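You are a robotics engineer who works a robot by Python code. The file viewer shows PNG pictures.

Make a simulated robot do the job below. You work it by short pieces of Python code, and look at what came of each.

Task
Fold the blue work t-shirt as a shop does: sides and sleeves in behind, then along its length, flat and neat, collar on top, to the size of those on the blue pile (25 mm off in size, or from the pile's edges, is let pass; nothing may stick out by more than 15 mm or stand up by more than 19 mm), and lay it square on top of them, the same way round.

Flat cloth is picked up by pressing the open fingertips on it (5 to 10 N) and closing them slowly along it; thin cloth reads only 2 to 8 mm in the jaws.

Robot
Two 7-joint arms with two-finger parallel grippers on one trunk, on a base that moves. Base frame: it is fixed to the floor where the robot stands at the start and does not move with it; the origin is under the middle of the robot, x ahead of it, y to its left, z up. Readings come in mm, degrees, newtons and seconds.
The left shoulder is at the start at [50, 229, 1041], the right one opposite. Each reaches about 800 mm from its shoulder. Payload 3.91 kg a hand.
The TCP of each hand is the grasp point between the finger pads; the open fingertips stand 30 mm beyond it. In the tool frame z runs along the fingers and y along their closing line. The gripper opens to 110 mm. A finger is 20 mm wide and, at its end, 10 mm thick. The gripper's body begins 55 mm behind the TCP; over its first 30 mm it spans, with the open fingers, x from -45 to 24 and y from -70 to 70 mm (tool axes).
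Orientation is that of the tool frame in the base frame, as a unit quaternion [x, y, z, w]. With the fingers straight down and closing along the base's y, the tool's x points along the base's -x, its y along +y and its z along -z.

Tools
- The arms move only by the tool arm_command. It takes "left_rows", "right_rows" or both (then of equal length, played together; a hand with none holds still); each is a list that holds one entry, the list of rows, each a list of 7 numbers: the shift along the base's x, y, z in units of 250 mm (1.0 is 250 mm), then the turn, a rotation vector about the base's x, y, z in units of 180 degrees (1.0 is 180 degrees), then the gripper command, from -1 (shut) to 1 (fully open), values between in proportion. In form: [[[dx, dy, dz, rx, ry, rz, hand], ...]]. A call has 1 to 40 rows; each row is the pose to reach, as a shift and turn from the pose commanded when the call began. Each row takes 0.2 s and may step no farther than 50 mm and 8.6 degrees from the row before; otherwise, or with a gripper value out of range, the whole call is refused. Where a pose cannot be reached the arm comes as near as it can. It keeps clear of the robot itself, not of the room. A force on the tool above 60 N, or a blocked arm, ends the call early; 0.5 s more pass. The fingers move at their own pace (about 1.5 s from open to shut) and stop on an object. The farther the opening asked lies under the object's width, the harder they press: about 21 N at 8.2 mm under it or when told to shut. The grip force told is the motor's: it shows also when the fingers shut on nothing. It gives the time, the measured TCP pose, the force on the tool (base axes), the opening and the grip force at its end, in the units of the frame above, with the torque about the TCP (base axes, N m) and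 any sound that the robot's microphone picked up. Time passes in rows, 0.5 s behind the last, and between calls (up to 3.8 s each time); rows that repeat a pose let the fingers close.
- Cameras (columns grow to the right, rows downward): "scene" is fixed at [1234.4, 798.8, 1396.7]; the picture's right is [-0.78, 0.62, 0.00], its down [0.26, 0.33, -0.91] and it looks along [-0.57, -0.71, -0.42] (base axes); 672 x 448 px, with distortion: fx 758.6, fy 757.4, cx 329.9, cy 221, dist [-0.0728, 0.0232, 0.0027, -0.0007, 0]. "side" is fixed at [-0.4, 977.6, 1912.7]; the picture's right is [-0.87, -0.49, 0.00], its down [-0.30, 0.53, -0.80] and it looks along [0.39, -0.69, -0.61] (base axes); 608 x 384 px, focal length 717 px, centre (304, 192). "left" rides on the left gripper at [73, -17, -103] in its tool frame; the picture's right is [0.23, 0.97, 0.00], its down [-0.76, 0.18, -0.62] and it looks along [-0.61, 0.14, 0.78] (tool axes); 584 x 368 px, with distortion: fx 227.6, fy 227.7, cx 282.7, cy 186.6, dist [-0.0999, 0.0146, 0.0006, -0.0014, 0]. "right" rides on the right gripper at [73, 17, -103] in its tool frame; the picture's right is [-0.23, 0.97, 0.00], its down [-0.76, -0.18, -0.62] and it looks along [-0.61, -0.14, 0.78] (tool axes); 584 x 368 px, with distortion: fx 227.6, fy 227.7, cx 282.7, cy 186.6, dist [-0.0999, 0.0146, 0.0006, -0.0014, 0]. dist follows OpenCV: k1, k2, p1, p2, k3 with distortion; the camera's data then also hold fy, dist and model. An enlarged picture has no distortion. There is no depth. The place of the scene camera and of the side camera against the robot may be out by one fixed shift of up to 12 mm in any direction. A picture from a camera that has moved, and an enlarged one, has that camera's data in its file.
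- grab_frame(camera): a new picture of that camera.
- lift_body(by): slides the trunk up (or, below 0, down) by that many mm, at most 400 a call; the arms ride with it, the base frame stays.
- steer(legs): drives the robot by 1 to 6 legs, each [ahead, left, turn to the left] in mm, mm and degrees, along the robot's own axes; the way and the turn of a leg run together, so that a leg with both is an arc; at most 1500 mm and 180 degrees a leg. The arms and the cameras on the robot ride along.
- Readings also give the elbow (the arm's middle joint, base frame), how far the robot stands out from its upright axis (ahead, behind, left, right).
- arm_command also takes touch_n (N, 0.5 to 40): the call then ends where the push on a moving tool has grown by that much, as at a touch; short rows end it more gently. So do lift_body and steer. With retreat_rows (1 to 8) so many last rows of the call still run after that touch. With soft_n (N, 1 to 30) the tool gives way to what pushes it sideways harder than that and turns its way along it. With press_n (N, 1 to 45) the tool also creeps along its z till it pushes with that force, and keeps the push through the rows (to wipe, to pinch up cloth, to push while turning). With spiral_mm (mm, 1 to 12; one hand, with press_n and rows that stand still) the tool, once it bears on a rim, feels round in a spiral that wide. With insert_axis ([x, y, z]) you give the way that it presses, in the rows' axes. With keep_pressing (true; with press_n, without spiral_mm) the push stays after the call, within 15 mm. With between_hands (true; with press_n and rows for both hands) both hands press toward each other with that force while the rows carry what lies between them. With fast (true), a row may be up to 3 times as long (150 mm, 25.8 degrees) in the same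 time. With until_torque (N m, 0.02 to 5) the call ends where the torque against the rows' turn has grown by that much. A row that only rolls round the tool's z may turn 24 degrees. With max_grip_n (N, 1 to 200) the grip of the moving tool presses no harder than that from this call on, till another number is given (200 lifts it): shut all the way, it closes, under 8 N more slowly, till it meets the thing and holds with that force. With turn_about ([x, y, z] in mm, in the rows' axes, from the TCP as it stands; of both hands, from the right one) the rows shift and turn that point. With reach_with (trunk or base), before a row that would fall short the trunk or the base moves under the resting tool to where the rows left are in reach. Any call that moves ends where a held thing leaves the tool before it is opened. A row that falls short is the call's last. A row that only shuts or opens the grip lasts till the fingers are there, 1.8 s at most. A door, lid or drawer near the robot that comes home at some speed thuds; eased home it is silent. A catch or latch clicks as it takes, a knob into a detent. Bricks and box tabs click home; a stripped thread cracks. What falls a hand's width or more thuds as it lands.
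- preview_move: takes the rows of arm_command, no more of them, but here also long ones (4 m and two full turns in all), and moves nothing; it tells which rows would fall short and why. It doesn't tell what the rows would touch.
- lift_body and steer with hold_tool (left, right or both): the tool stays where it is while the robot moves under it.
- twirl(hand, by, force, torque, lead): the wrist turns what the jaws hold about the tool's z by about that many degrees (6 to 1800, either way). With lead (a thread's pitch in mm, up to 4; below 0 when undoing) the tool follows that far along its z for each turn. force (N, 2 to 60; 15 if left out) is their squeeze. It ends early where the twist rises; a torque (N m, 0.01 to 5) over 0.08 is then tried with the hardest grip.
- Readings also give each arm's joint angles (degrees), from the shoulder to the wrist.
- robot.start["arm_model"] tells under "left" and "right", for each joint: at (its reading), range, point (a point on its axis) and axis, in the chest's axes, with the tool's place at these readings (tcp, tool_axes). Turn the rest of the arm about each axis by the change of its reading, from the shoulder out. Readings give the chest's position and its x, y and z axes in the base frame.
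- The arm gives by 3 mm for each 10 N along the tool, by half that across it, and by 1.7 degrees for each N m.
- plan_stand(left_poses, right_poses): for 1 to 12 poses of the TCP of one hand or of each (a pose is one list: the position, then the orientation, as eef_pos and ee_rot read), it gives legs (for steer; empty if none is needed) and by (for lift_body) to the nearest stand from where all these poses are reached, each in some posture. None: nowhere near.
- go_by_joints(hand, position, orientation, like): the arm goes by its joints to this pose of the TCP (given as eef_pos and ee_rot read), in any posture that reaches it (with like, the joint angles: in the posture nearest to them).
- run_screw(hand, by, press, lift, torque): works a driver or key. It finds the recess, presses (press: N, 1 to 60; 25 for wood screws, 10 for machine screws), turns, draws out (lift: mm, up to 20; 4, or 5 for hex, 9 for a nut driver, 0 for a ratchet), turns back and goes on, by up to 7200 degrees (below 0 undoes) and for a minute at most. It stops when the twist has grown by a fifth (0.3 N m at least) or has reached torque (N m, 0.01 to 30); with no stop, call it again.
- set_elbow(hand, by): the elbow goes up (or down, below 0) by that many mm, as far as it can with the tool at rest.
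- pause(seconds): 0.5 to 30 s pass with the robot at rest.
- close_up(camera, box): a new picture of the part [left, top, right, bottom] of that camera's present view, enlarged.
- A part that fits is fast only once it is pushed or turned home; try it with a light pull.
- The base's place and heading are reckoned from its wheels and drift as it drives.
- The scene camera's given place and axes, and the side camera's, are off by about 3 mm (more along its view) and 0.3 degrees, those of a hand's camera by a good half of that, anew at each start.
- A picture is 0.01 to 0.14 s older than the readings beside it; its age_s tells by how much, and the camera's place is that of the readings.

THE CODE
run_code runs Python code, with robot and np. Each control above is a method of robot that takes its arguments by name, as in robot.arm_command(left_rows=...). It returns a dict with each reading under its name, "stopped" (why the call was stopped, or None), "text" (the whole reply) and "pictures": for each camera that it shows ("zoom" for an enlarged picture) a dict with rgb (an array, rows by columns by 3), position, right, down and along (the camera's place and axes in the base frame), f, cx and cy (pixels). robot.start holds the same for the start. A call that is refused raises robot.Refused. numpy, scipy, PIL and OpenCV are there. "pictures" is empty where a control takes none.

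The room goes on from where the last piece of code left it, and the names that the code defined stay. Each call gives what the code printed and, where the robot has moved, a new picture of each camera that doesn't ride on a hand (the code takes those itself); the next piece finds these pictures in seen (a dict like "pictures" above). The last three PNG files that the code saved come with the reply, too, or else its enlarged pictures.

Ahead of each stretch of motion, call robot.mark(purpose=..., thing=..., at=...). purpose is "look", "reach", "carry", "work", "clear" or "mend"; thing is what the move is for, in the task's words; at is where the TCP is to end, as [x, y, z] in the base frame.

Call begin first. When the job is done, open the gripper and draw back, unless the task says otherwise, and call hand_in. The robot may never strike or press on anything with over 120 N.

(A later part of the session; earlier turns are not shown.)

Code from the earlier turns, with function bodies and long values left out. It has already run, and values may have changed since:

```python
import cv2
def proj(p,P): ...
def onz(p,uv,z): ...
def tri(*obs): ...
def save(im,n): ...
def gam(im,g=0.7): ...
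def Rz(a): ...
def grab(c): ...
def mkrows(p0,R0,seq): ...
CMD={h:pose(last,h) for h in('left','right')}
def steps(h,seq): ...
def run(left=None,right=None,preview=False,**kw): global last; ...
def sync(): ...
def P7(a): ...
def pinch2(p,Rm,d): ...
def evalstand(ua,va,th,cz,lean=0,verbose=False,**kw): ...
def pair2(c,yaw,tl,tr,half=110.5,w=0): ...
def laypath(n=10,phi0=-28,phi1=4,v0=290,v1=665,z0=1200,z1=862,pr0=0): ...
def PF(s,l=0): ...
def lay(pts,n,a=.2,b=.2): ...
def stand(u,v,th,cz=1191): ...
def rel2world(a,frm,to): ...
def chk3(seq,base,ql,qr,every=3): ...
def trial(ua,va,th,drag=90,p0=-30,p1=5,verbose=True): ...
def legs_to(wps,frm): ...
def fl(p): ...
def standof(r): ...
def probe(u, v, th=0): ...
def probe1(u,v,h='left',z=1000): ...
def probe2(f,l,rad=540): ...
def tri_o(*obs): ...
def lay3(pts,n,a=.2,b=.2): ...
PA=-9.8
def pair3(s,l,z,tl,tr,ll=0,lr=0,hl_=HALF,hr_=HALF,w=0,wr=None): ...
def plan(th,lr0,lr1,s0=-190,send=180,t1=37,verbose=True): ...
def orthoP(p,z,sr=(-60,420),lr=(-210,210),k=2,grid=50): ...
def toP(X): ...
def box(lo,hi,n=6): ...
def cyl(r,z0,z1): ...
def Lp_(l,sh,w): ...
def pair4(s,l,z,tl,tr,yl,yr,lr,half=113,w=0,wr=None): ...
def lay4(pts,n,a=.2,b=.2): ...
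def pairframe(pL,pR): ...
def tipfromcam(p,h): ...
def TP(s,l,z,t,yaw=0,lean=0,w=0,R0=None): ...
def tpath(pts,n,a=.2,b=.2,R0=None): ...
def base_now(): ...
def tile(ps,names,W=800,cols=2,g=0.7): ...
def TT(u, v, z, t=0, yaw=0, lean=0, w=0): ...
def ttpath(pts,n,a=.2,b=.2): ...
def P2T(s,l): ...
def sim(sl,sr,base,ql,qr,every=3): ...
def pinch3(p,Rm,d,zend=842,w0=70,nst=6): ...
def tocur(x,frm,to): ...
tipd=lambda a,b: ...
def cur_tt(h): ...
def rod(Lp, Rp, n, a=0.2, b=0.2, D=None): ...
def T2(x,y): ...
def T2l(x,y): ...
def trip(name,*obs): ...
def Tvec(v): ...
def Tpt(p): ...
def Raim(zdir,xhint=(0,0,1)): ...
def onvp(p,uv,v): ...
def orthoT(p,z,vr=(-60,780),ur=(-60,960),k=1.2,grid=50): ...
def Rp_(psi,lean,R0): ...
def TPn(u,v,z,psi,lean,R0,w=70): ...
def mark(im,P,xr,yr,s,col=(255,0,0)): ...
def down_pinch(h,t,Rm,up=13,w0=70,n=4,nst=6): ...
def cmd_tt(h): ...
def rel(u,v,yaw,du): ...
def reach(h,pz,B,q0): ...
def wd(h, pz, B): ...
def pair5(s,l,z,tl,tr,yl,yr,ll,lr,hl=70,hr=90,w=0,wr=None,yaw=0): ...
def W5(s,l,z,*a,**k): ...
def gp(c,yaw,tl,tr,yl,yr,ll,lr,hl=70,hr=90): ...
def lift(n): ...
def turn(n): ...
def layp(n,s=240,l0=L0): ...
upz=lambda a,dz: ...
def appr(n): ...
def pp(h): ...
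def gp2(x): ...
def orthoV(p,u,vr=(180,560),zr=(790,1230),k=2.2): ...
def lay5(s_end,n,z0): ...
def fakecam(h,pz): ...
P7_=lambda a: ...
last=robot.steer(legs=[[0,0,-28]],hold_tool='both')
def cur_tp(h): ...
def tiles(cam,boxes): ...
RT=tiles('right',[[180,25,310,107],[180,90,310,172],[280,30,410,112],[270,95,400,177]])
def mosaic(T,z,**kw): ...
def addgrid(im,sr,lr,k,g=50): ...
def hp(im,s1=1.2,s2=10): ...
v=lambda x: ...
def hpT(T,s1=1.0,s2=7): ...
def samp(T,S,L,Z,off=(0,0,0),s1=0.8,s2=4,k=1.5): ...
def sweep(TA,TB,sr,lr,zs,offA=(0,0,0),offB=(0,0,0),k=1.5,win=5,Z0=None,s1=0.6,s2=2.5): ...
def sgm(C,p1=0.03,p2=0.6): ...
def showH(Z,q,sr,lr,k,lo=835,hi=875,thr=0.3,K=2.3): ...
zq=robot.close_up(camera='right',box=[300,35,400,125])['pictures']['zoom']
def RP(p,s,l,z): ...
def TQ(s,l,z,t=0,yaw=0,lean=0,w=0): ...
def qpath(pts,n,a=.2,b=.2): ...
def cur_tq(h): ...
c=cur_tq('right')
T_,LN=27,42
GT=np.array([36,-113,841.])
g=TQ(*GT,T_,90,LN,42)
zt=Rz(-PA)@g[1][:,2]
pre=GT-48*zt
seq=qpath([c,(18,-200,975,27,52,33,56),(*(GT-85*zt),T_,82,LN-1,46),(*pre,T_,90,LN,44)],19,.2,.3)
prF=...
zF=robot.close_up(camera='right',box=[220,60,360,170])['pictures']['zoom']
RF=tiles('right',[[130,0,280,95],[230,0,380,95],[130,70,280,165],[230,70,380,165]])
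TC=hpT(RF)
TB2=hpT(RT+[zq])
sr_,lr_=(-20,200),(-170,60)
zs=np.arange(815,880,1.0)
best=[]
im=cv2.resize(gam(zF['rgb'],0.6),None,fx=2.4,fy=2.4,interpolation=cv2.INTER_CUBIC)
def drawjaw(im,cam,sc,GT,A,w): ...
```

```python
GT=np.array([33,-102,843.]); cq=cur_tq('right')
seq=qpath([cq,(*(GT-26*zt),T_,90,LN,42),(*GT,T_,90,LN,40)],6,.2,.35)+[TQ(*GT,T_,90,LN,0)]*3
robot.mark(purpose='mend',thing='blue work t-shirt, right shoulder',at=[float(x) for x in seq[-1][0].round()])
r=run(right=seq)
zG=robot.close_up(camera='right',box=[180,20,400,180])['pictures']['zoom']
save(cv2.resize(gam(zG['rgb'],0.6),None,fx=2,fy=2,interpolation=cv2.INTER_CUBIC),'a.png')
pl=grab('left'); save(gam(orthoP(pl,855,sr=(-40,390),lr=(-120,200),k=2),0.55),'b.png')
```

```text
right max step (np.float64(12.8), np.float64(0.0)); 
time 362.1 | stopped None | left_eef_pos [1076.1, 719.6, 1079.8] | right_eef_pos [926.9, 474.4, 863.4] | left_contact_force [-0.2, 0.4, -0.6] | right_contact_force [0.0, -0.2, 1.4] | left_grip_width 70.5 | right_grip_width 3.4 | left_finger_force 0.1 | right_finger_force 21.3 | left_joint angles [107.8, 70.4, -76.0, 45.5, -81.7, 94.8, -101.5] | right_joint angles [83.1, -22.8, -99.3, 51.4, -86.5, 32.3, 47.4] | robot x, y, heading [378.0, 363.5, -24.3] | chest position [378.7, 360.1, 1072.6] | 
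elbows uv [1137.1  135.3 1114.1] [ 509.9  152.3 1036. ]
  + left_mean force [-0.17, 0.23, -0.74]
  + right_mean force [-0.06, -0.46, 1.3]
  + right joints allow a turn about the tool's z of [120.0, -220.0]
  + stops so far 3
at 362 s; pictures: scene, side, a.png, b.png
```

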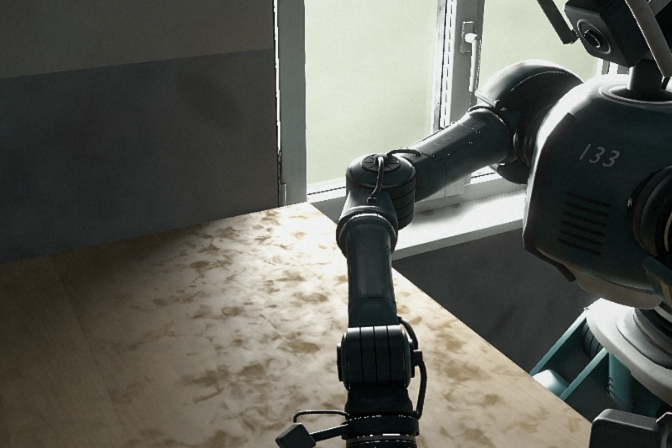

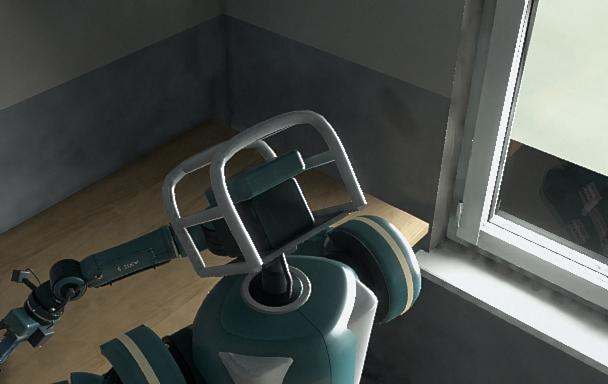

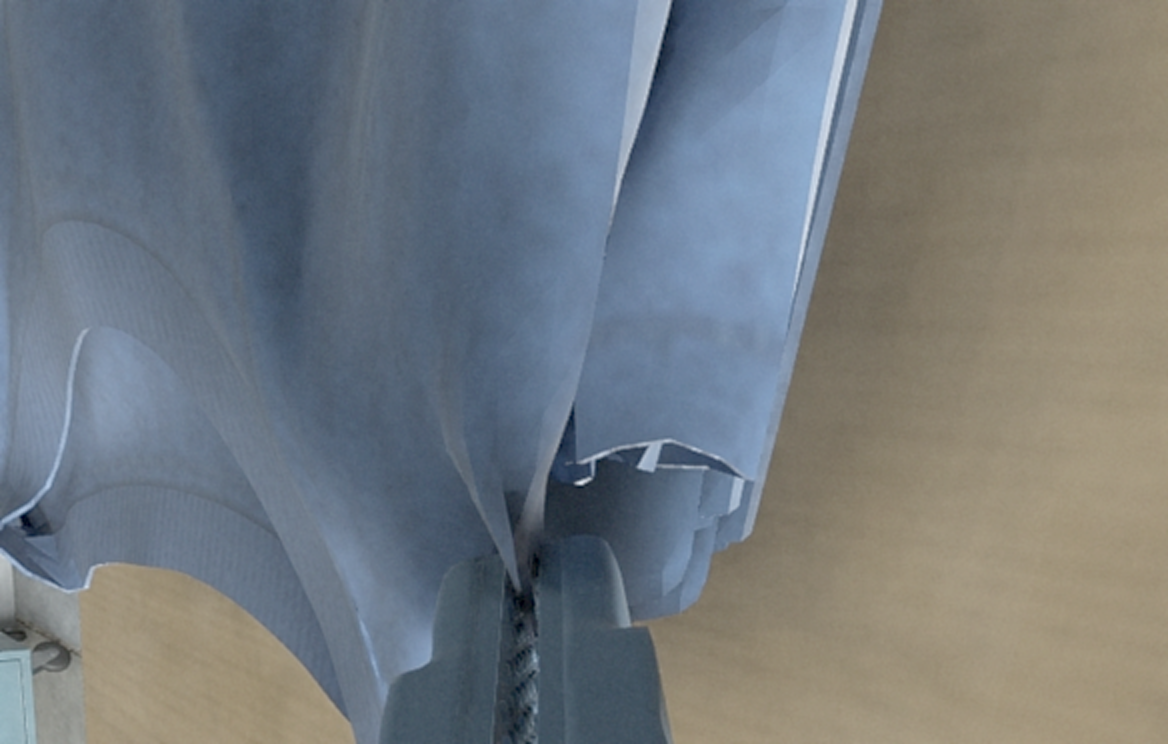

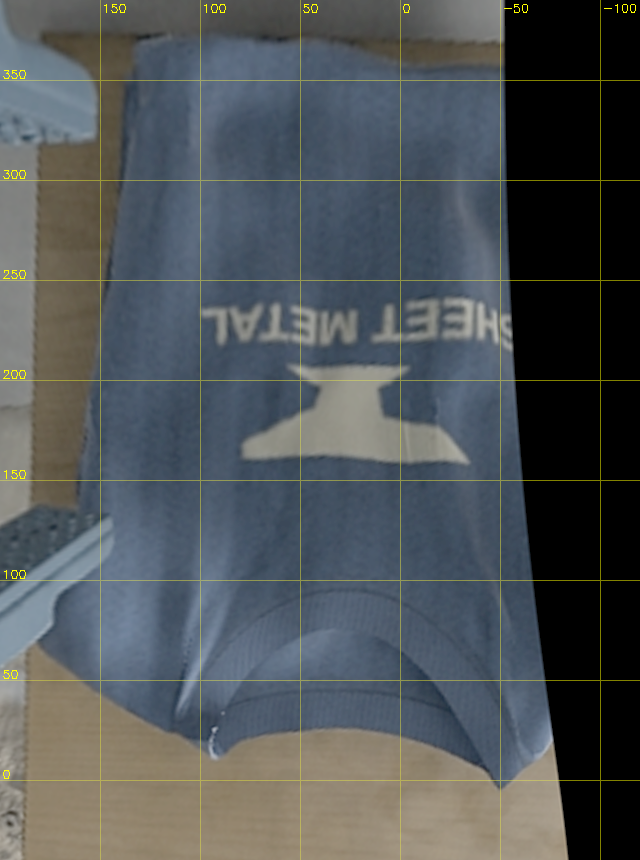

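```python
for nm,a,z in[('hem tip',(752,480),835),('pile top corner',(683,565),821),('pile hem layer',(740,510),815),('hem top',(668,440),840)]:
    print(nm,toP(onz(zG,np.array(a)/2,z)))
for nm,a,z in[('hem tip',(988,353),835),('pile top corner',(868,548),821),('pile hem layer',(962,420),815),('hem top',(875,307),840)]:
    print('before',nm,toP(onz(zF,np.array(a)/2.4,z)))
pr=grab('right')
kw=dict(sr=(0,200),lr=(-190,-40),k=4,grid=20)
save(np.concatenate([gam(orthoP(p,838,**kw),0.6) for p in(prF,pr)],1),'a.png')
zs_=robot.close_up(camera='side',box=[0,310,110,384])['pictures']['zoom']
save(cv2.resize(gam(zs_['rgb'],0.6),None,fx=1.6,fy=1.6,interpolation=cv2.INTER_CUBIC),'b.png')
LT=tiles('left',[[190,0,350,100],[190,70,350,170],[330,0,490,100],[330,100,490,200]])
kw=dict(sr=(-40,400),lr=(-100,210),k=2.3)
save(addgrid(gam(mosaic(LT,855,**kw),0.55),**kw),'c.png')
```

```text
hem tip [  55.1 -128.6  835. ]
pile top corner [  40.5 -109.2  821. ]
pile hem layer [  49.9 -114.7  815. ]
hem top [  59.3 -117.4  840. ]
before hem tip [  53.8 -149.6  835. ]
before pile top corner [  34.  -128.7  821. ]
before pile hem layer [  48.1 -134.5  815. ]
before hem top [  57.  -139.7  840. ]
at 362 s; pictures: a.png, b.png, c.png
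```

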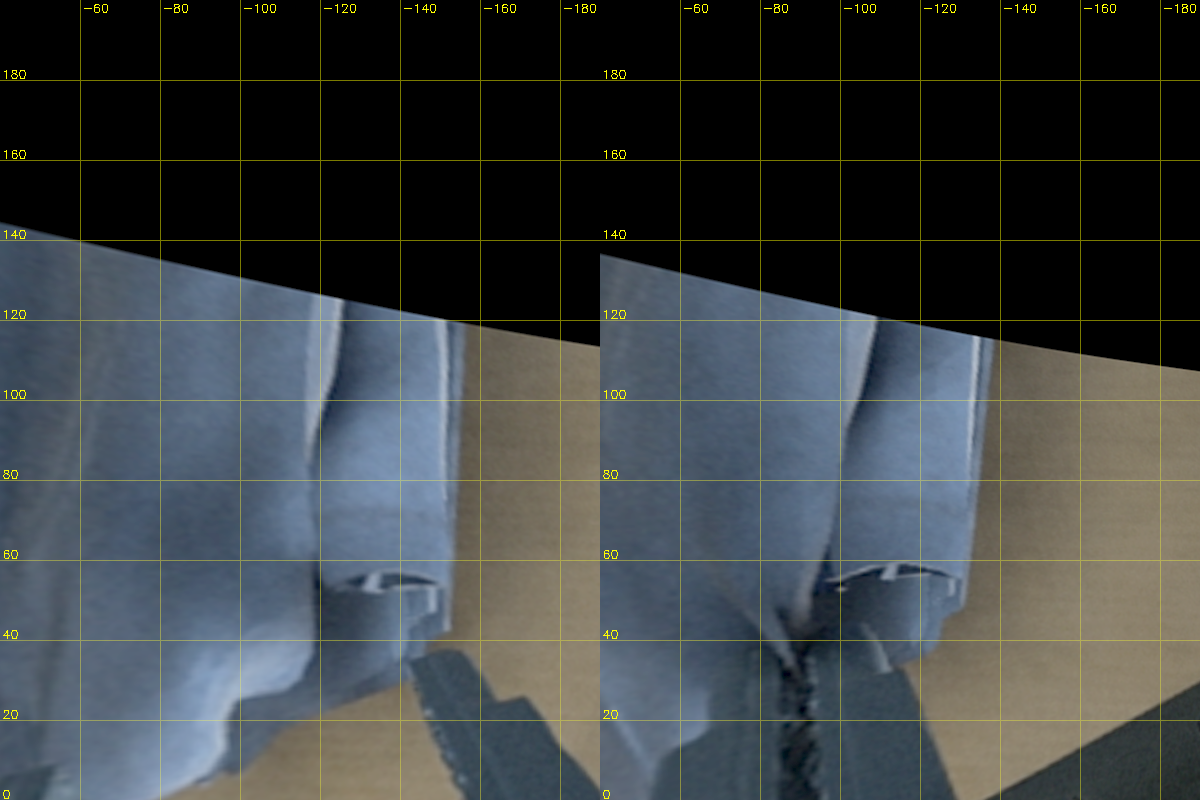

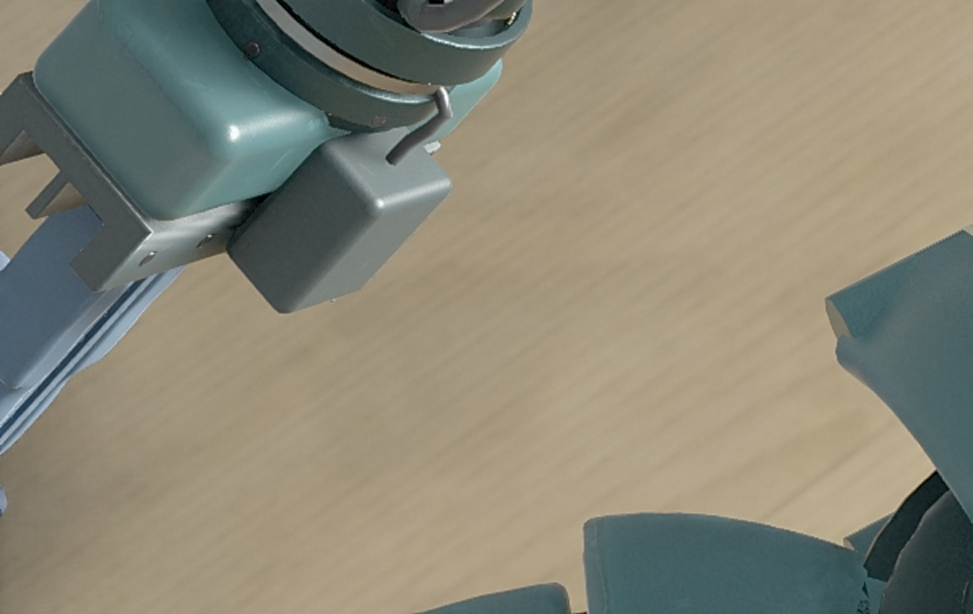

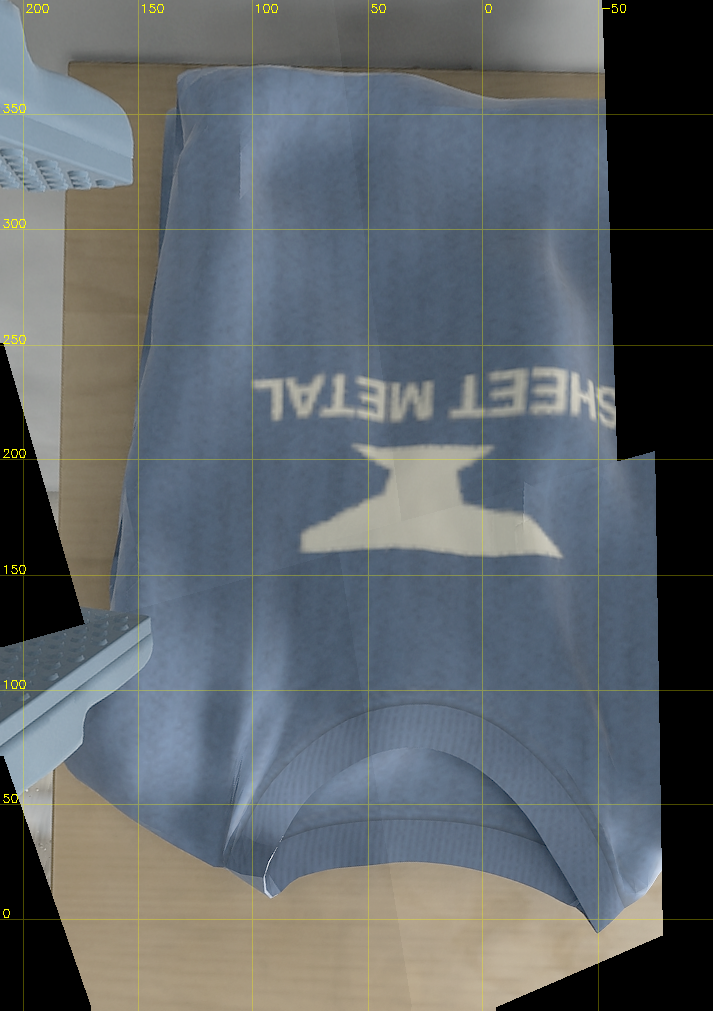

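```python
sync(); cq=cur_tq('right'); print(np.round(cq,1))
seq=qpath([(*cq[:6],0),(cq[0],cq[1]-1,860,T_+1,90,LN,0),(cq[0]+1,cq[1]-7,884,T_+2,90,LN,0),(cq[0]+3,cq[1]-18,878,T_+2,90,LN+2,0),(cq[0]+4,cq[1]-27,856,T_+1,90,LN+4,0)],14,.2,.3)
if 'every row' in run(right=seq,preview=True):
    robot.mark(purpose='mend',thing='blue work t-shirt, upper half',at=[float(x) for x in seq[-1][0].round()])
    r=run(right=seq)
    zG=robot.close_up(camera='right',box=[130,0,400,180])['pictures']['zoom']
    save(cv2.resize(gam(zG['rgb'],0.6),None,fx=2,fy=2,interpolation=cv2.INTER_CUBIC),'a.png')
    LT=tiles('left',[[190,0,350,100],[190,70,350,170],[330,0,490,100],[330,100,490,200]])
    kw=dict(sr=(-40,400),lr=(-100,210),k=2.3)
    save(addgrid(gam(mosaic(LT,855,**kw),0.55),**kw),'c.png')
```

```text
[  32.6 -101.5  843.6   27.    89.7   42.3    0. ]
right max step (np.float64(9.3), np.float64(1.2)); every row is in reach
right max step (np.float64(9.3), np.float64(1.2)); 
time 365.2 | stopped None | left_eef_pos [1076.2, 719.6, 1079.6] | right_eef_pos [926.3, 445.7, 873.8] | left_contact_force [-0.2, 0.3, -0.7] | right_contact_force [0.1, -0.5, -0.7] | left_grip_width 70.5 | right_grip_width 3.4 | left_finger_force 0.0 | right_finger_force 21.0 | left_joint angles [107.8, 70.4, -76.0, 45.6, -81.7, 94.8, -101.5] | right_joint angles [82.7, -15.8, -96.9, 58.2, -85.3, 30.5, 42.6] | robot x, y, heading [378.0, 363.5, -24.3] | chest position [378.8, 360.1, 1072.6] | 
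elbows uv [1137.1  135.3 1114.1] [ 473.5  158.3 1033. ]
  + right joints allow a turn about the tool's z of [130.0, -210.0]
  + stops so far 3
at 365 s; pictures: scene, side, a.png, c.png
```

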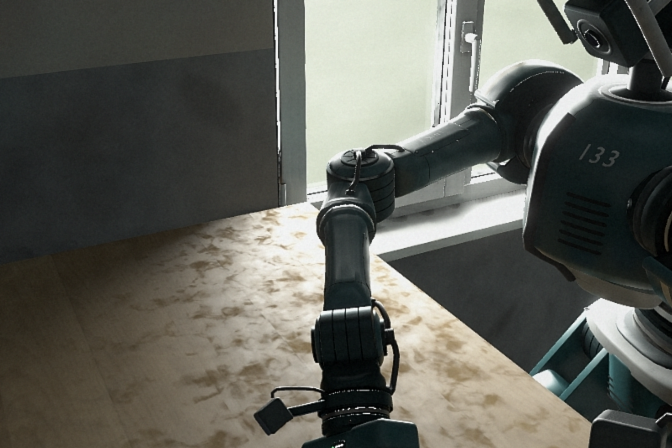

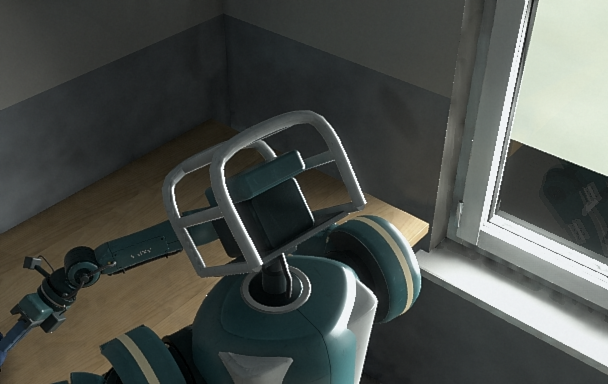

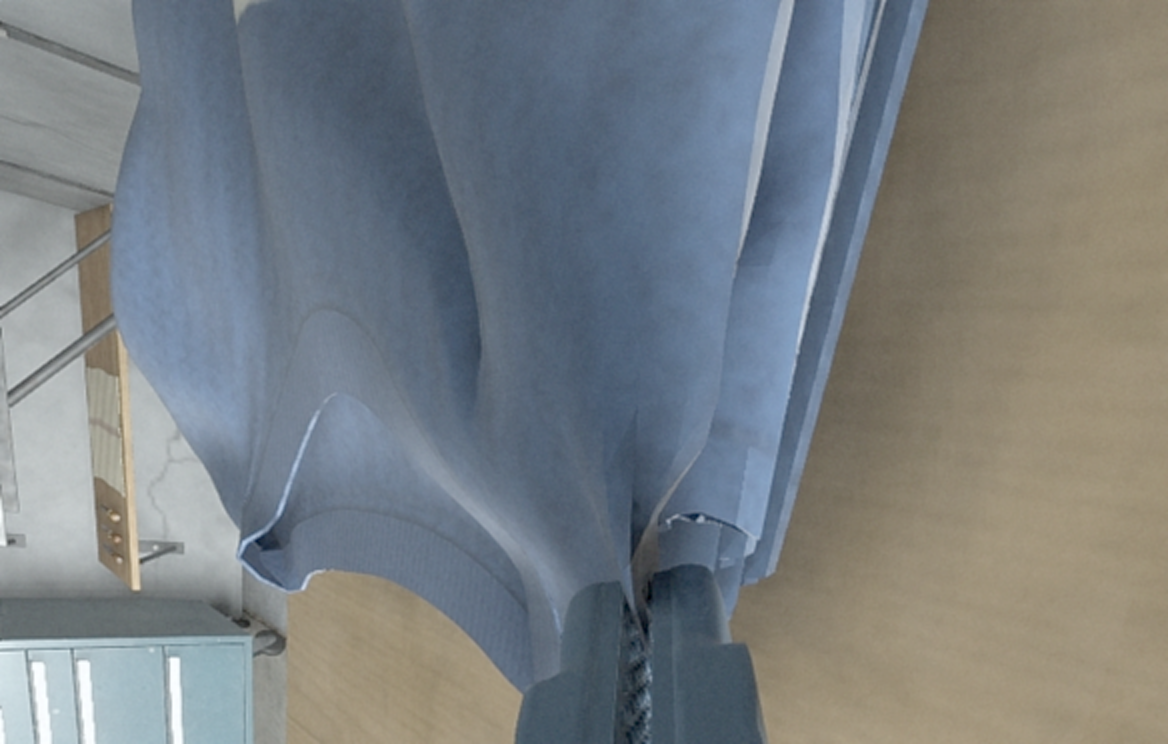

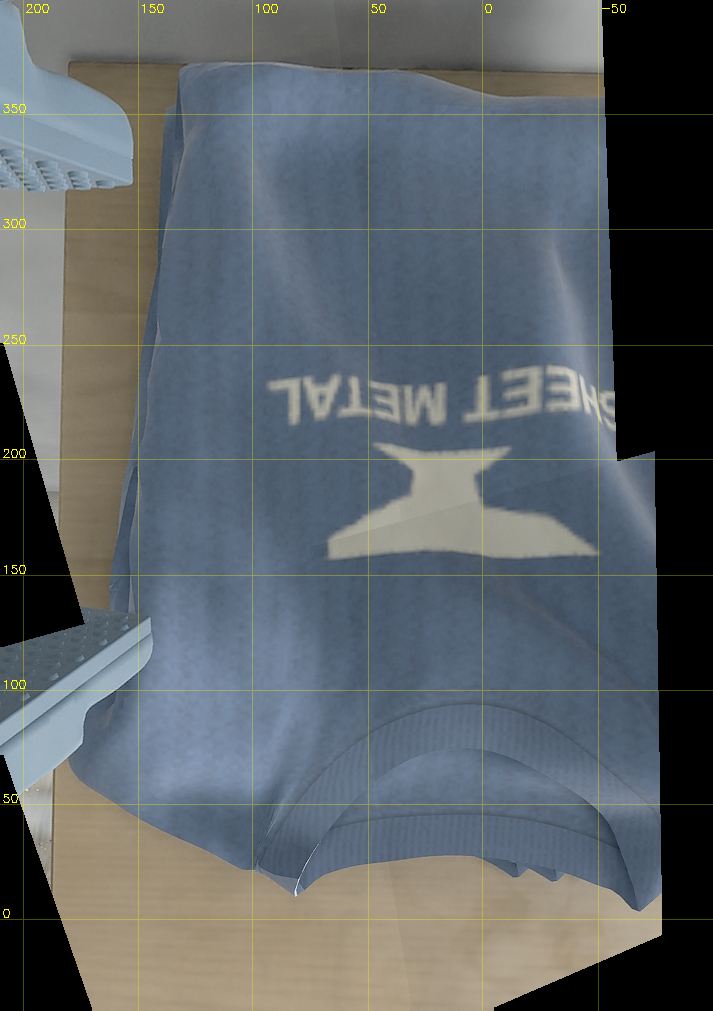

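```python
cl=cur_tq('left'); print(np.round(cl,1))
TL_,LL_=22,-48
GL=np.array([68,160,860.]); gl=TQ(*GL,TL_,90,LL_,42); ztl=Rz(-PA)@gl[1][:,2]; prel=GL-62*ztl
seq=qpath([cl,(85,200,985,24,48,-34,58),(*(GL-95*ztl),TL_,82,LL_+2,48),(*prel,TL_,90,LL_,44)],19,.2,.3)
print(steps('left',seq),wd('left',gl,base_now()))
sim(seq+[gl],None,base_now(),np.array(last['left_joint angles']),np.array(last['right_joint angles']),5)
print(robot.preview_move(left_rows=mkrows(*CMD['left'],seq+[gl,TQ(66,135,862,TL_,90,LL_,0)]))['text'])
```

```text
[ 140.2  134.6 1054.6   26.1    0.1  -21.    70. ]
(np.float64(19.1), np.float64(7.8)) 604.3671580931168
 4 L [1194.  449. 1050.] [105.  74. -76.  40. -76.  97. -88.] e0 el [1147.  123. 1103.] | R [862. 379. 874.] [ 83. -16. -97.  58. -85.  30.  43.] e0 el [ 473.  159. 1033.] gap 383
 9 L [1239.  409.  993.] [ 98.  71. -76.  17. -67. 105. -74.] e0 el [1138.  138. 1094.] | R [862. 379. 874.] [ 83. -16. -97.  58. -85.  30.  43.] e0 el [ 473.  159. 1033.] gap 397
14 L [1251.  374.  931.] [ 83.  71. -72.   8. -55. 109. -55.] e16 el [1138.  139. 1064.] | R [862. 379. 874.] [ 83. -16. -97.  58. -85.  30.  43.] e0 el [ 473.  159. 1033.] gap 393
19 L [1195.  405.  879.] [ 67.  73. -71.  25. -40.  98. -45.] e0 el [1144.  126. 1036.] | R [862. 379. 874.] [ 83. -16. -97.  58. -85.  30.  43.] e0 el [ 473.  159. 1033.] gap 334
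left hand would fall short: row 11, 12, 13, 14, 15, 16, 17, 18, 19, 20 (row 11: joint 4 at its end (1 is at the shoulder); short by 13.0 mm and 5.0 degrees; another posture of the arm reaches the last pose; with reach_with the robot looks for a place from which the rows are in reach)
at 365 s; pictures: scene, side
```

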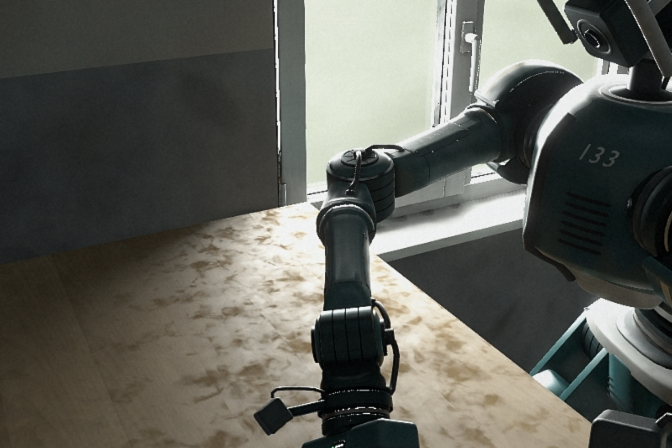

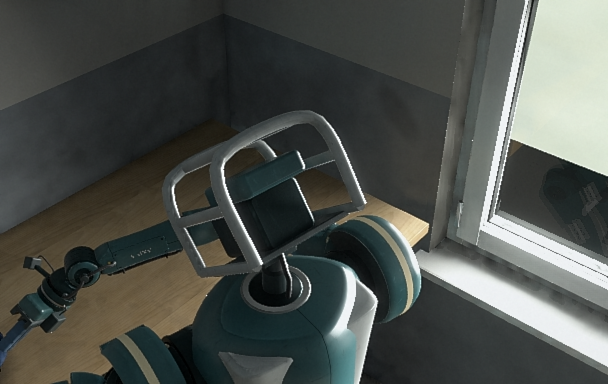

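```python
cl=cur_tp('left'); print(np.round(cl,1))
TAU,PHI=52,-60
GL=np.array([72,160,860.]); gl=TP(*GL,TAU,PHI,0,42); ztl=Rz(-PA)@gl[1][:,2]; prel=GL-62*ztl
seq=tpath([cl,(70,200,985,38,-30,-12,58),(*(GL-95*ztl),TAU-3,PHI+7,-2,48),(*prel,TAU,PHI,0,44)],17,.2,.3)
print(steps('left',seq),wd('left',gl,base_now()),ztl)
sim(seq+[gl],None,base_now(),np.array(last['left_joint angles']),np.array(last['right_joint angles']),6)
t=robot.preview_move(left_rows=mkrows(*CMD['left'],seq+[gl,TP(70,135,862,TAU,PHI,0,0)]))['text']; print(t)
if 'every row' in t and steps('left',seq)[1]<8.6:
    robot.mark(purpose='mend',thing='blue work t-shirt, left shoulder',at=[float(x) for x in gl[0].round()])
    r=run(left=seq)
    pl=grab('left'); plF=pl; print(toP(pl['position']))
    zL=robot.close_up(camera='left',box=[140,0,420,180])['pictures']['zoom']
    save(cv2.resize(gam(pl['rgb'],0.55),None,fx=2,fy=2,interpolation=cv2.INTER_CUBIC),'a.png')
    save(cv2.resize(gam(zL['rgb'],0.55),None,fx=2.4,fy=2.4,interpolation=cv2.INTER_CUBIC),'b.png')
```

```text
[ 140.2  134.6 1054.6   26.1    0.1  -21.    70. ]
(np.float64(21.5), np.float64(5.0)) 576.4003397048998 [ 0.4 -0.7 -0.6]
 5 L [1207.  424. 1036.] [ 102.   82.  -76.   50.  -73.   93. -127.] e0 el [1168.   87. 1090.] | R [862. 379. 874.] [ 83. -16. -97.  58. -85.  30.  43.] e0 el [ 473.  159. 1033.] gap 385
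11 L [1253.  366.  947.] [ 156.   94. -146.   46.  -52.   90. -171.] e1 el [1184.   41. 1057.] | R [862. 379. 874.] [ 83. -16. -97.  58. -85.  30.  43.] e0 el [ 473.  159. 1033.] gap 398
17 L [1183.  390.  887.] [ 146.   99. -146.   63.  -47.   72. -171.] e26 el [1187.   24. 1034.] | R [862. 379. 874.] [ 83. -16. -97.  58. -85.  30.  43.] e0 el [ 473.  159. 1033.] gap 322
left hand would fall short: row 13, 14, 15, 16, 17, 18, 19 (row 13: joint 3, 7 at its end (1 is at the shoulder); short by 13.0 mm and 4.0 degrees; another posture of the arm reaches the last pose; with reach_with the robot looks for a place from which the rows are in reach)
at 365 s; pictures: scene, side
```

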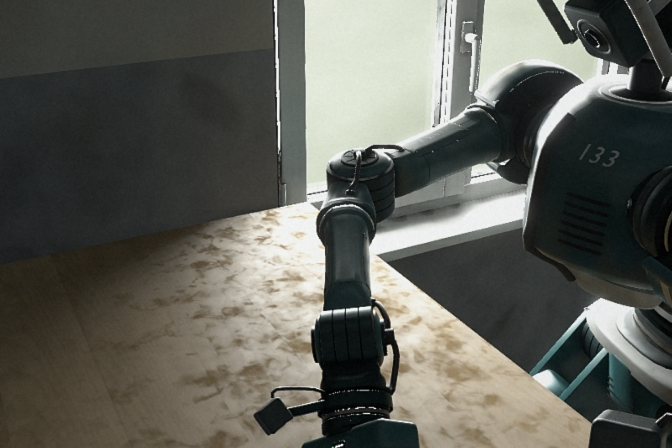

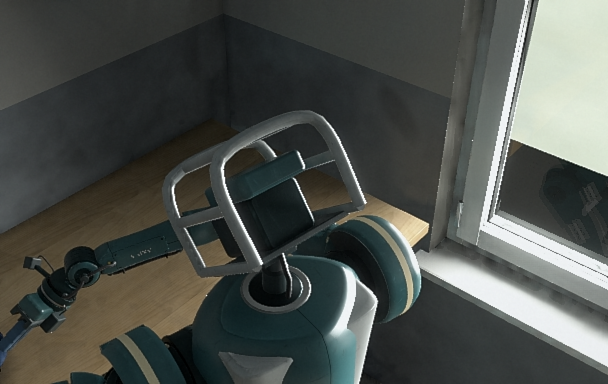

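```python
cl=cur_tq('left')
TL_,LL_,YL_=36,-41,100
GL=np.array([72,160,860.]); gl=TQ(*GL,TL_,YL_,LL_,42); Rg=Rz(-PA)@gl[1]; ztl=Rg[:,2]; prel=GL-62*ztl; print(Rg.round(2))
seq=qpath([cl,(70,195,985,32,50,-31,58),(*(GL-95*ztl),TL_,YL_-12,LL_+2,48),(*prel,TL_,YL_,LL_,44)],20,.2,.25)
print(steps('left',seq),wd('left',gl,base_now()),ztl)
sim(seq+[gl],None,base_now(),np.array(last['left_joint angles']),np.array(last['right_joint angles']),6)
t=robot.preview_move(left_rows=mkrows(*CMD['left'],seq+[gl,TQ(70,135,862,TL_,YL_,LL_,0)]))['text']; print(t)
if 'every row' in t and steps('left',seq)[1]<8.6:
    robot.mark(purpose='mend',thing='blue work t-shirt, left shoulder',at=[float(x) for x in gl[0].round()])
    r=run(left=seq)
    pl=grab('left'); plF=pl; print(toP(pl['position']))
    zL=robot.close_up(camera='left',box=[140,0,420,180])['pictures']['zoom']
    save(cv2.resize(gam(pl['rgb'],0.55),None,fx=2,fy=2,interpolation=cv2.INTER_CUBIC),'a.png')
    save(cv2.resize(gam(zL['rgb'],0.55),None,fx=2.4,fy=2.4,interpolation=cv2.INTER_CUBIC),'b.png')
```

```text
[[ 0.9 -0.2  0.4]
 [ 0.1 -0.7 -0.7]
 [ 0.5  0.6 -0.6]]
(np.float64(18.0), np.float64(6.8)) 565.1085920591527 [ 0.4 -0.7 -0.6]
 5 L [1195.  434. 1045.] [102.  82. -76.  52. -72.  91. -83.] e0 el [1167.   89. 1091.] | R [862. 379. 874.] [ 83. -16. -97.  58. -85.  30.  43.] e0 el [ 473.  159. 1033.] gap 379
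11 L [1238.  379.  979.] [ 93.  93. -84.  51. -50.  86. -61.] e0 el [1186.   36. 1075.] | R [862. 379. 874.] [ 83. -16. -97.  58. -85.  30.  43.] e0 el [ 473.  159. 1033.] gap 391
17 L [1238.  371.  920.] [ 86.  91. -95.  46. -31.  83. -44.] e0 el [1184.   42. 1070.] | R [862. 379. 874.] [ 83. -16. -97.  58. -85.  30.  43.] e0 el [ 473.  159. 1033.] gap 379
20 L [1192.  404.  878.] [ 81.  88. -99.  52. -24.  72. -43.] e0 el [1179.   58. 1065.] | R [862. 379. 874.] [ 83. -16. -97.  58. -85.  30.  43.] e0 el [ 473.  159. 1033.] gap 332
every row is in reach
left max step (np.float64(18.0), np.float64(6.8)); 
time 369.5 | stopped None | left_eef_pos [993.5, 810.5, 916.8] | right_eef_pos [926.2, 445.6, 873.9] | left_contact_force [-0.7, 0.3, -0.6] | right_contact_force [0.0, -0.7, -0.9] | left_grip_width 43.4 | right_grip_width 3.4 | left_finger_force 0.0 | right_finger_force 21.3 | left_joint angles [80.1, 90.7, -90.9, 46.4, -29.2, 82.5, -41.9] | right_joint angles [82.7, -15.8, -96.9, 58.3, -85.3, 30.5, 42.6] | robot x, y, heading [378.0, 363.5, -24.3] | chest position [378.8, 360.1, 1072.6] | 
elbows uv [1183.6   44.9 1070.2] [ 473.5  158.3 1033. ]
  + left joints allow a turn about the tool's z of [130.0, -210.0]
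  + stops so far 3
[  51.5  311.  1003.8]
at 369 s; pictures: scene, side, a.png, b.png
```

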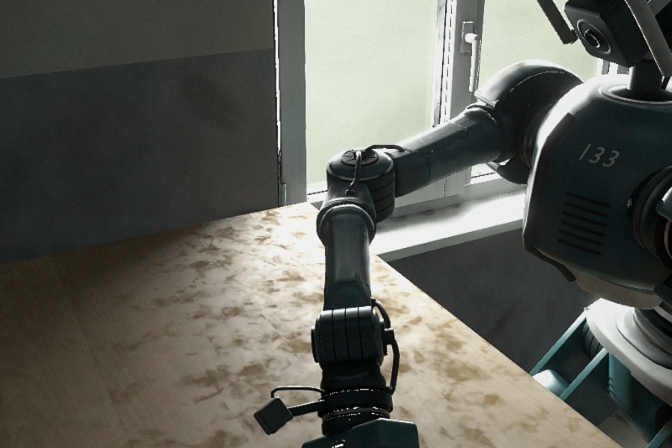

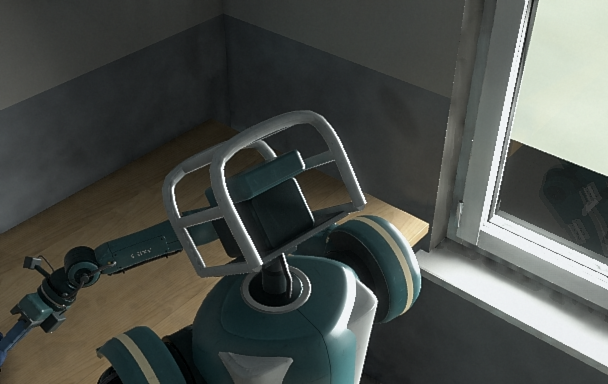

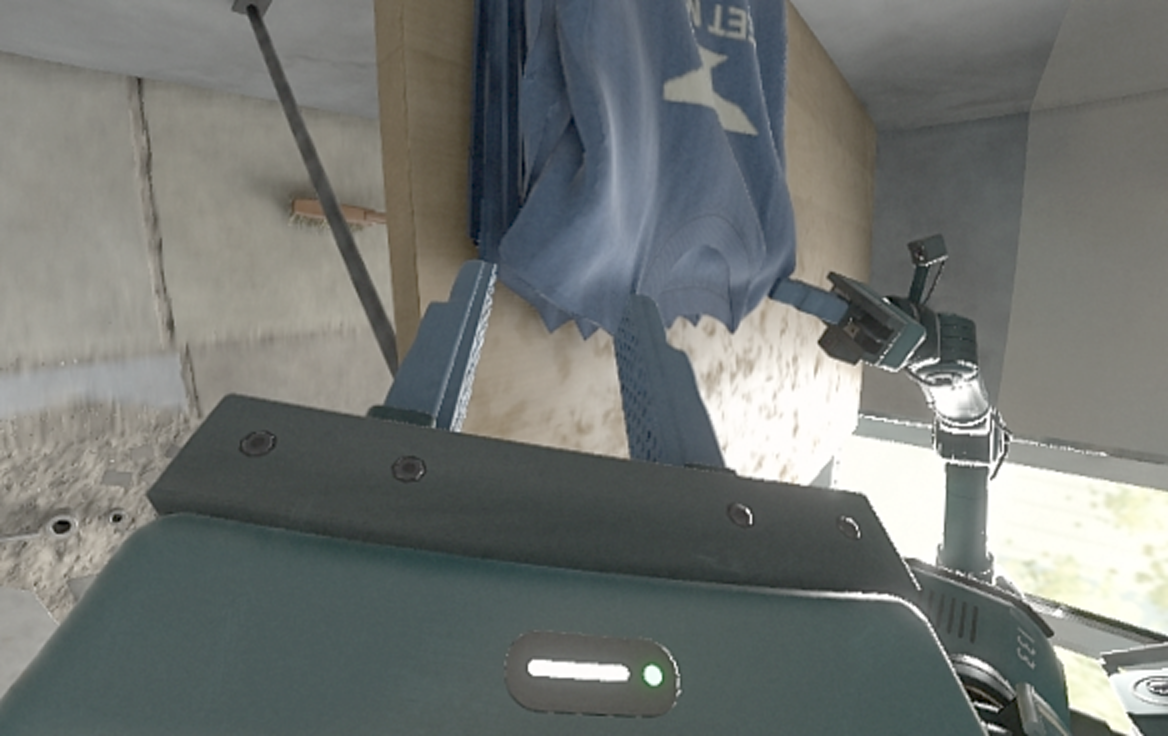

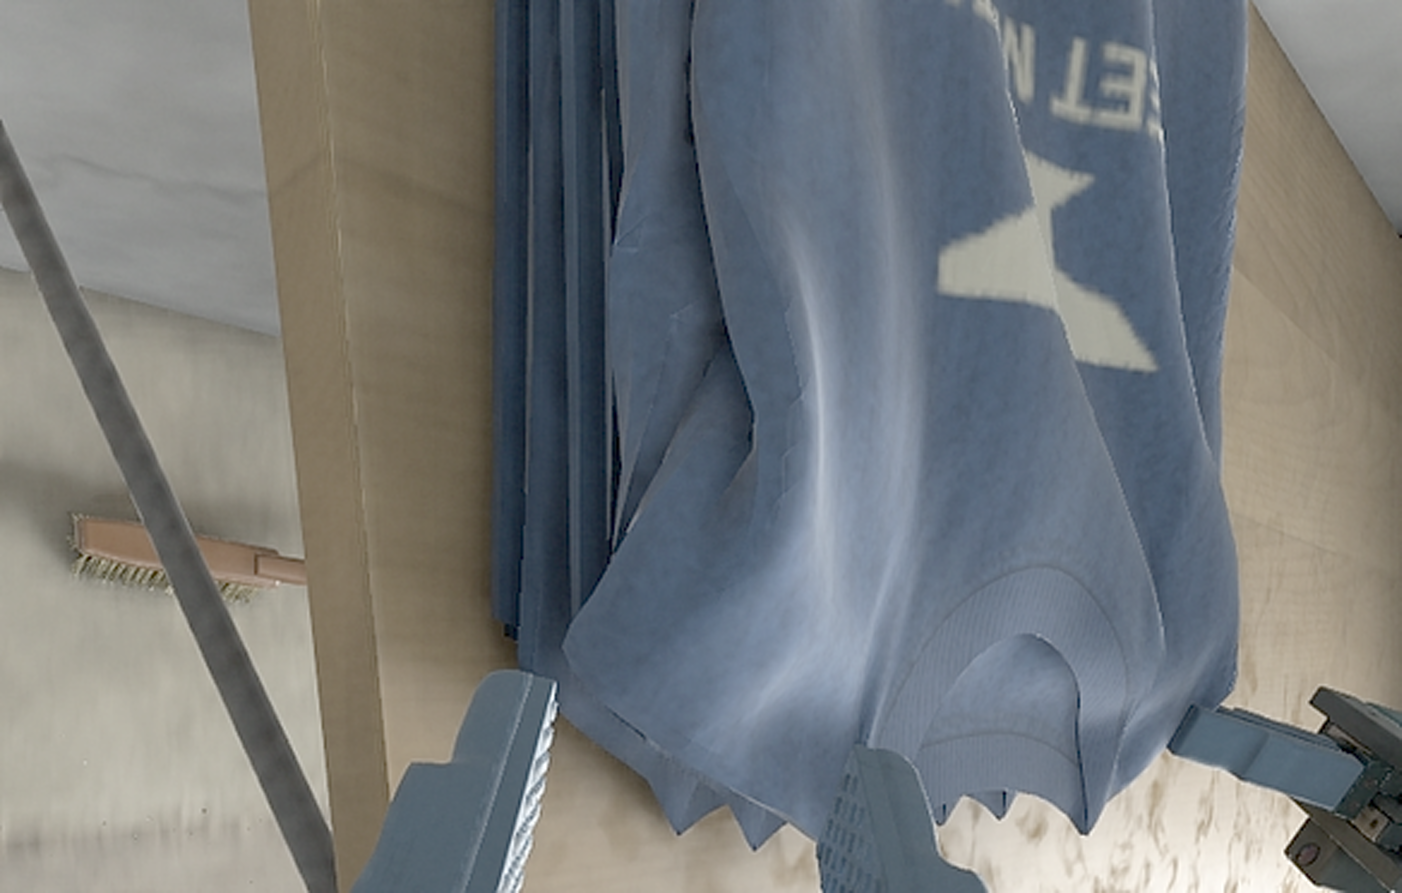

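```python
for nm,a,b in[('ear',(564,648),(65,179)),('hem L',(610,255),(143,162)),('anvil heel',(940,293),(157,66)),('horn',(1156,370),(159,-50)),('collar bottom',(1030,566),(94,8)),('neck R',(1087,833),(4,-68))]:
    o=tri((zL,np.array(a)/2.4),RP(LT[3],*b,855)); print(nm,toP(o[0]),o[1])
print('pile edges by height')
for a in[(495,300),(528,300),(562,300),(575,300),(600,300),(520,665),(572,615)]:
    print(a,[toP(onz(zL,np.array(a)/2.4,z)).round() for z in(800,810,820,830)])
im=cv2.resize(gam(zL['rgb'],0.55),None,fx=2.4,fy=2.4,interpolation=cv2.INTER_CUBIC)
drawjaw(im,zL,2.4,GL,gl[1],42); save(im,'a.png')
zq2=robot.close_up(camera='left',box=[220,40,320,160])['pictures']['zoom']
save(cv2.resize(gam(zq2['rgb'],0.5),None,fx=2.4,fy=2.4,interpolation=cv2.INTER_CUBIC),'b.png')
```

```text
ear [ 64.1 181.9 840. ] [array([0. , 0.3]), array([-0.3,  0. ])]
hem L [142.7 163.2 838.4] [array([-1.2, -7.5]), array([ 6.1, -0.5])]
anvil heel [154.7  65.1 853.3] [array([-0.1, -5.1]), array([ 6.1, -0.7])]
horn [154.6 -45.3 865.8] [array([ 0.1, -3.3]), array([ 6.1, -1.1])]
collar bottom [ 92.4   6.2 850.1] [array([-0.2, -2.4]), array([ 4.7, -0.2])]
neck R [ -2.  -78.9 834.7] [array([-0.2, -1. ]), array([ 3.5, -0.1])]
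pile edges by height
(495, 300) [array([142., 163., 800.]), array([138., 171., 810.]), array([133., 178., 820.]), array([129., 185., 830.])]
(528, 300) [array([144., 154., 800.]), array([140., 162., 810.]), array([135., 170., 820.]), array([131., 177., 830.])]
(562, 300) [array([147., 144., 800.]), array([142., 152., 810.]), array([137., 161., 820.]), array([133., 169., 830.])]
(575, 300) [array([147., 140., 800.]), array([143., 149., 810.]), array([138., 157., 820.]), array([133., 165., 830.])]
(600, 300) [array([149., 132., 800.]), array([145., 141., 810.]), array([140., 150., 820.]), array([135., 159., 830.])]
(520, 665) [array([ 63., 164., 800.]), array([ 63., 171., 810.]), array([ 62., 178., 820.]), array([ 61., 186., 830.])]
(572, 615) [array([ 75., 147., 800.]), array([ 74., 155., 810.]), array([ 73., 163., 820.]), array([ 72., 171., 830.])]
[[ 58. 143. 868.]
 [ 76. 146. 878.]
 [ 73. 138. 884.]
 [ 56. 136. 875.]]
[[ 68. 174. 842.]
 [ 86. 177. 852.]
 [ 88. 184. 845.]
 [ 71. 182. 836.]]
at 369 s; pictures: a.png, b.png
```

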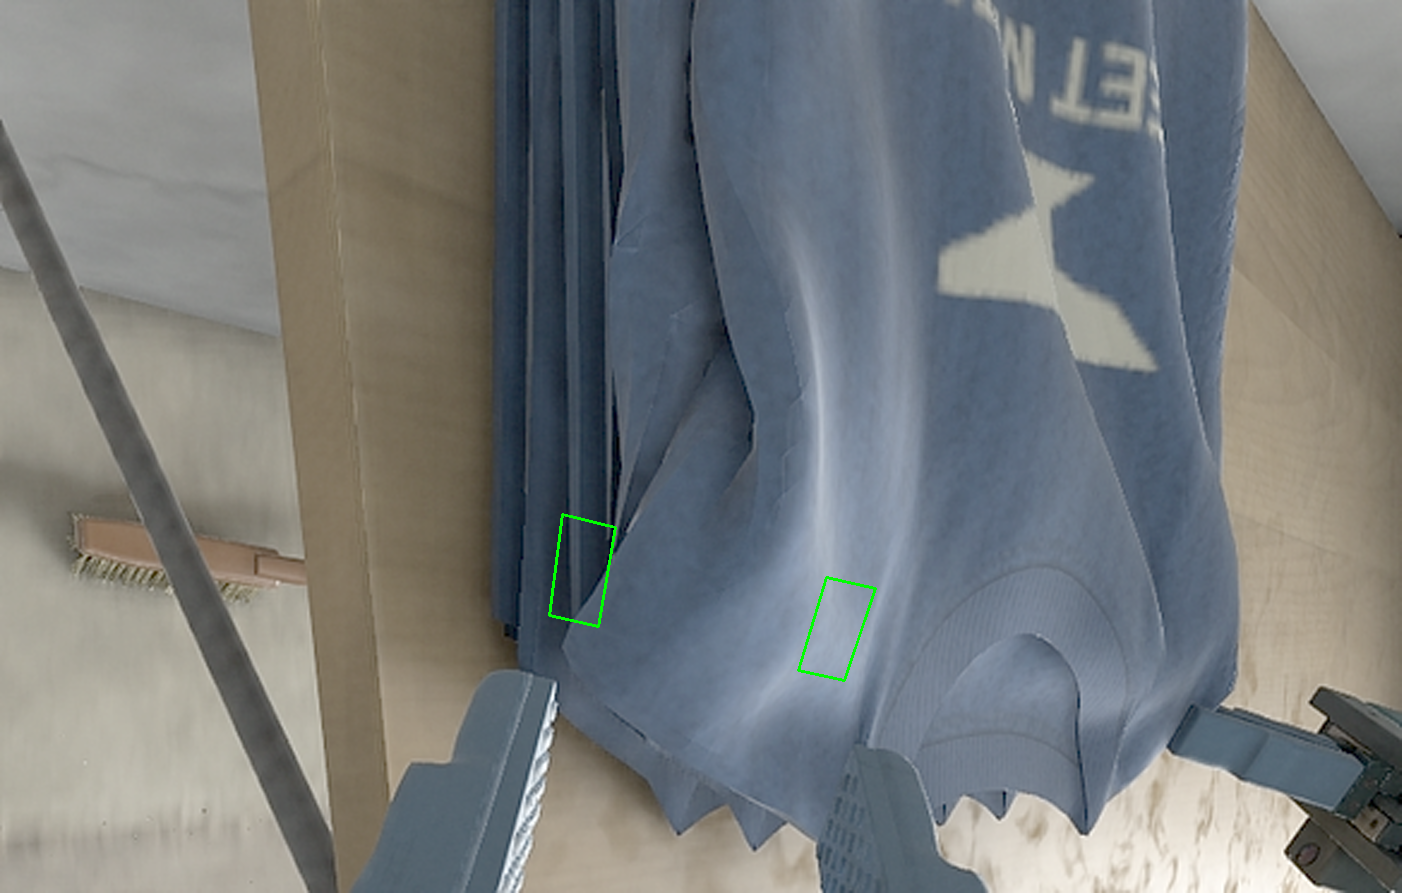

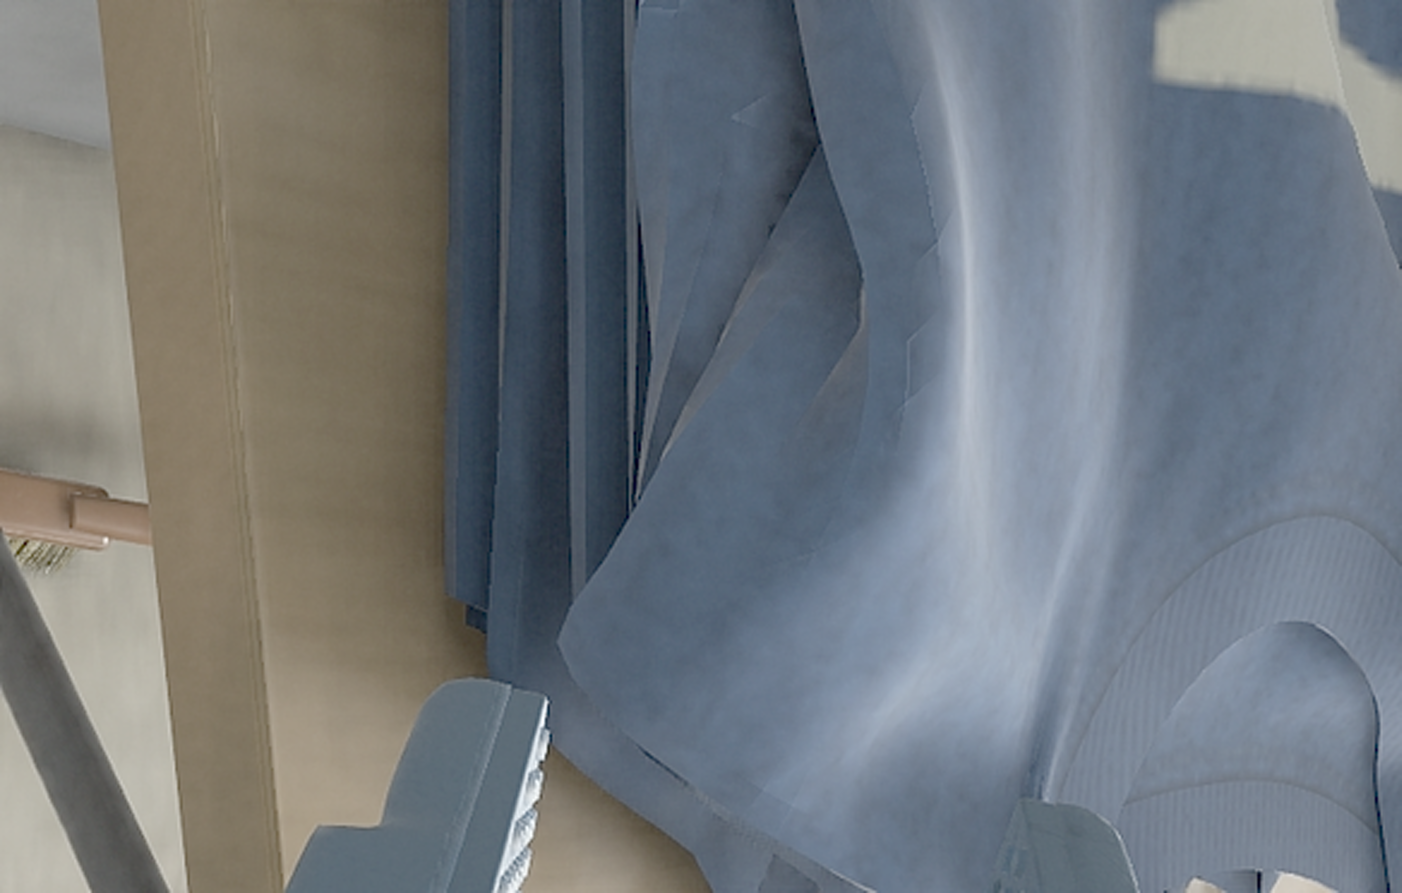

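```python
cl=cur_tq('left'); G0=np.array([64,162,853.]); 
seq=qpath([cl,(*(G0-28*ztl),TL_,YL_,LL_,34),(*G0,TL_,YL_,LL_,30)],6,.2,.2)
seq+=qpath([(*G0,TL_,YL_,LL_,30),(64,151,854.5,TL_,YL_,LL_,30),(63,138,857,TL_,YL_,LL_,30)],6,.15,.3)
if 'every row' in run(left=seq,preview=True):
    robot.mark(purpose='mend',thing='blue work t-shirt, left shoulder',at=[float(x) for x in seq[-1][0].round()])
    r=run(left=seq)
    pl=grab('left'); print(toP(pl['position']))
    zL2=robot.close_up(camera='left',box=[160,0,440,180])['pictures']['zoom']
    save(cv2.resize(gam(zL2['rgb'],0.55),None,fx=2.4,fy=2.4,interpolation=cv2.INTER_CUBIC),'a.png')
    zG2=robot.close_up(camera='right',box=[130,0,400,180])['pictures']['zoom']
    save(cv2.resize(gam(zG2['rgb'],0.6),None,fx=2,fy=2,interpolation=cv2.INTER_CUBIC),'b.png')
```

```text
left max step (np.float64(13.3), np.float64(0.0)); every row is in reach
left max step (np.float64(13.3), np.float64(0.0)); 
time 372.3 | stopped None | left_eef_pos [1001.2, 745.6, 875.7] | right_eef_pos [926.3, 445.5, 873.8] | left_contact_force [-0.6, 0.8, -0.6] | right_contact_force [0.0, -0.6, -0.7] | left_grip_width 28.3 | right_grip_width 3.4 | left_finger_force 0.4 | right_finger_force 21.3 | left_joint angles [75.3, 91.9, -93.3, 61.9, -25.5, 67.0, -40.4] | right_joint angles [82.7, -15.8, -96.9, 58.3, -85.3, 30.5, 42.6] | robot x, y, heading [378.0, 363.4, -24.3] | chest position [378.8, 360.1, 1072.6] | 
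elbows uv [1185.6   38.6 1068.9] [ 473.5  158.3 1033. ]
  + left joints allow a turn about the tool's z of [130.0, -210.0]
  + stops so far 3
[ 70.2 248.  963.1]
at 372 s; pictures: scene, side, a.png, b.png
```

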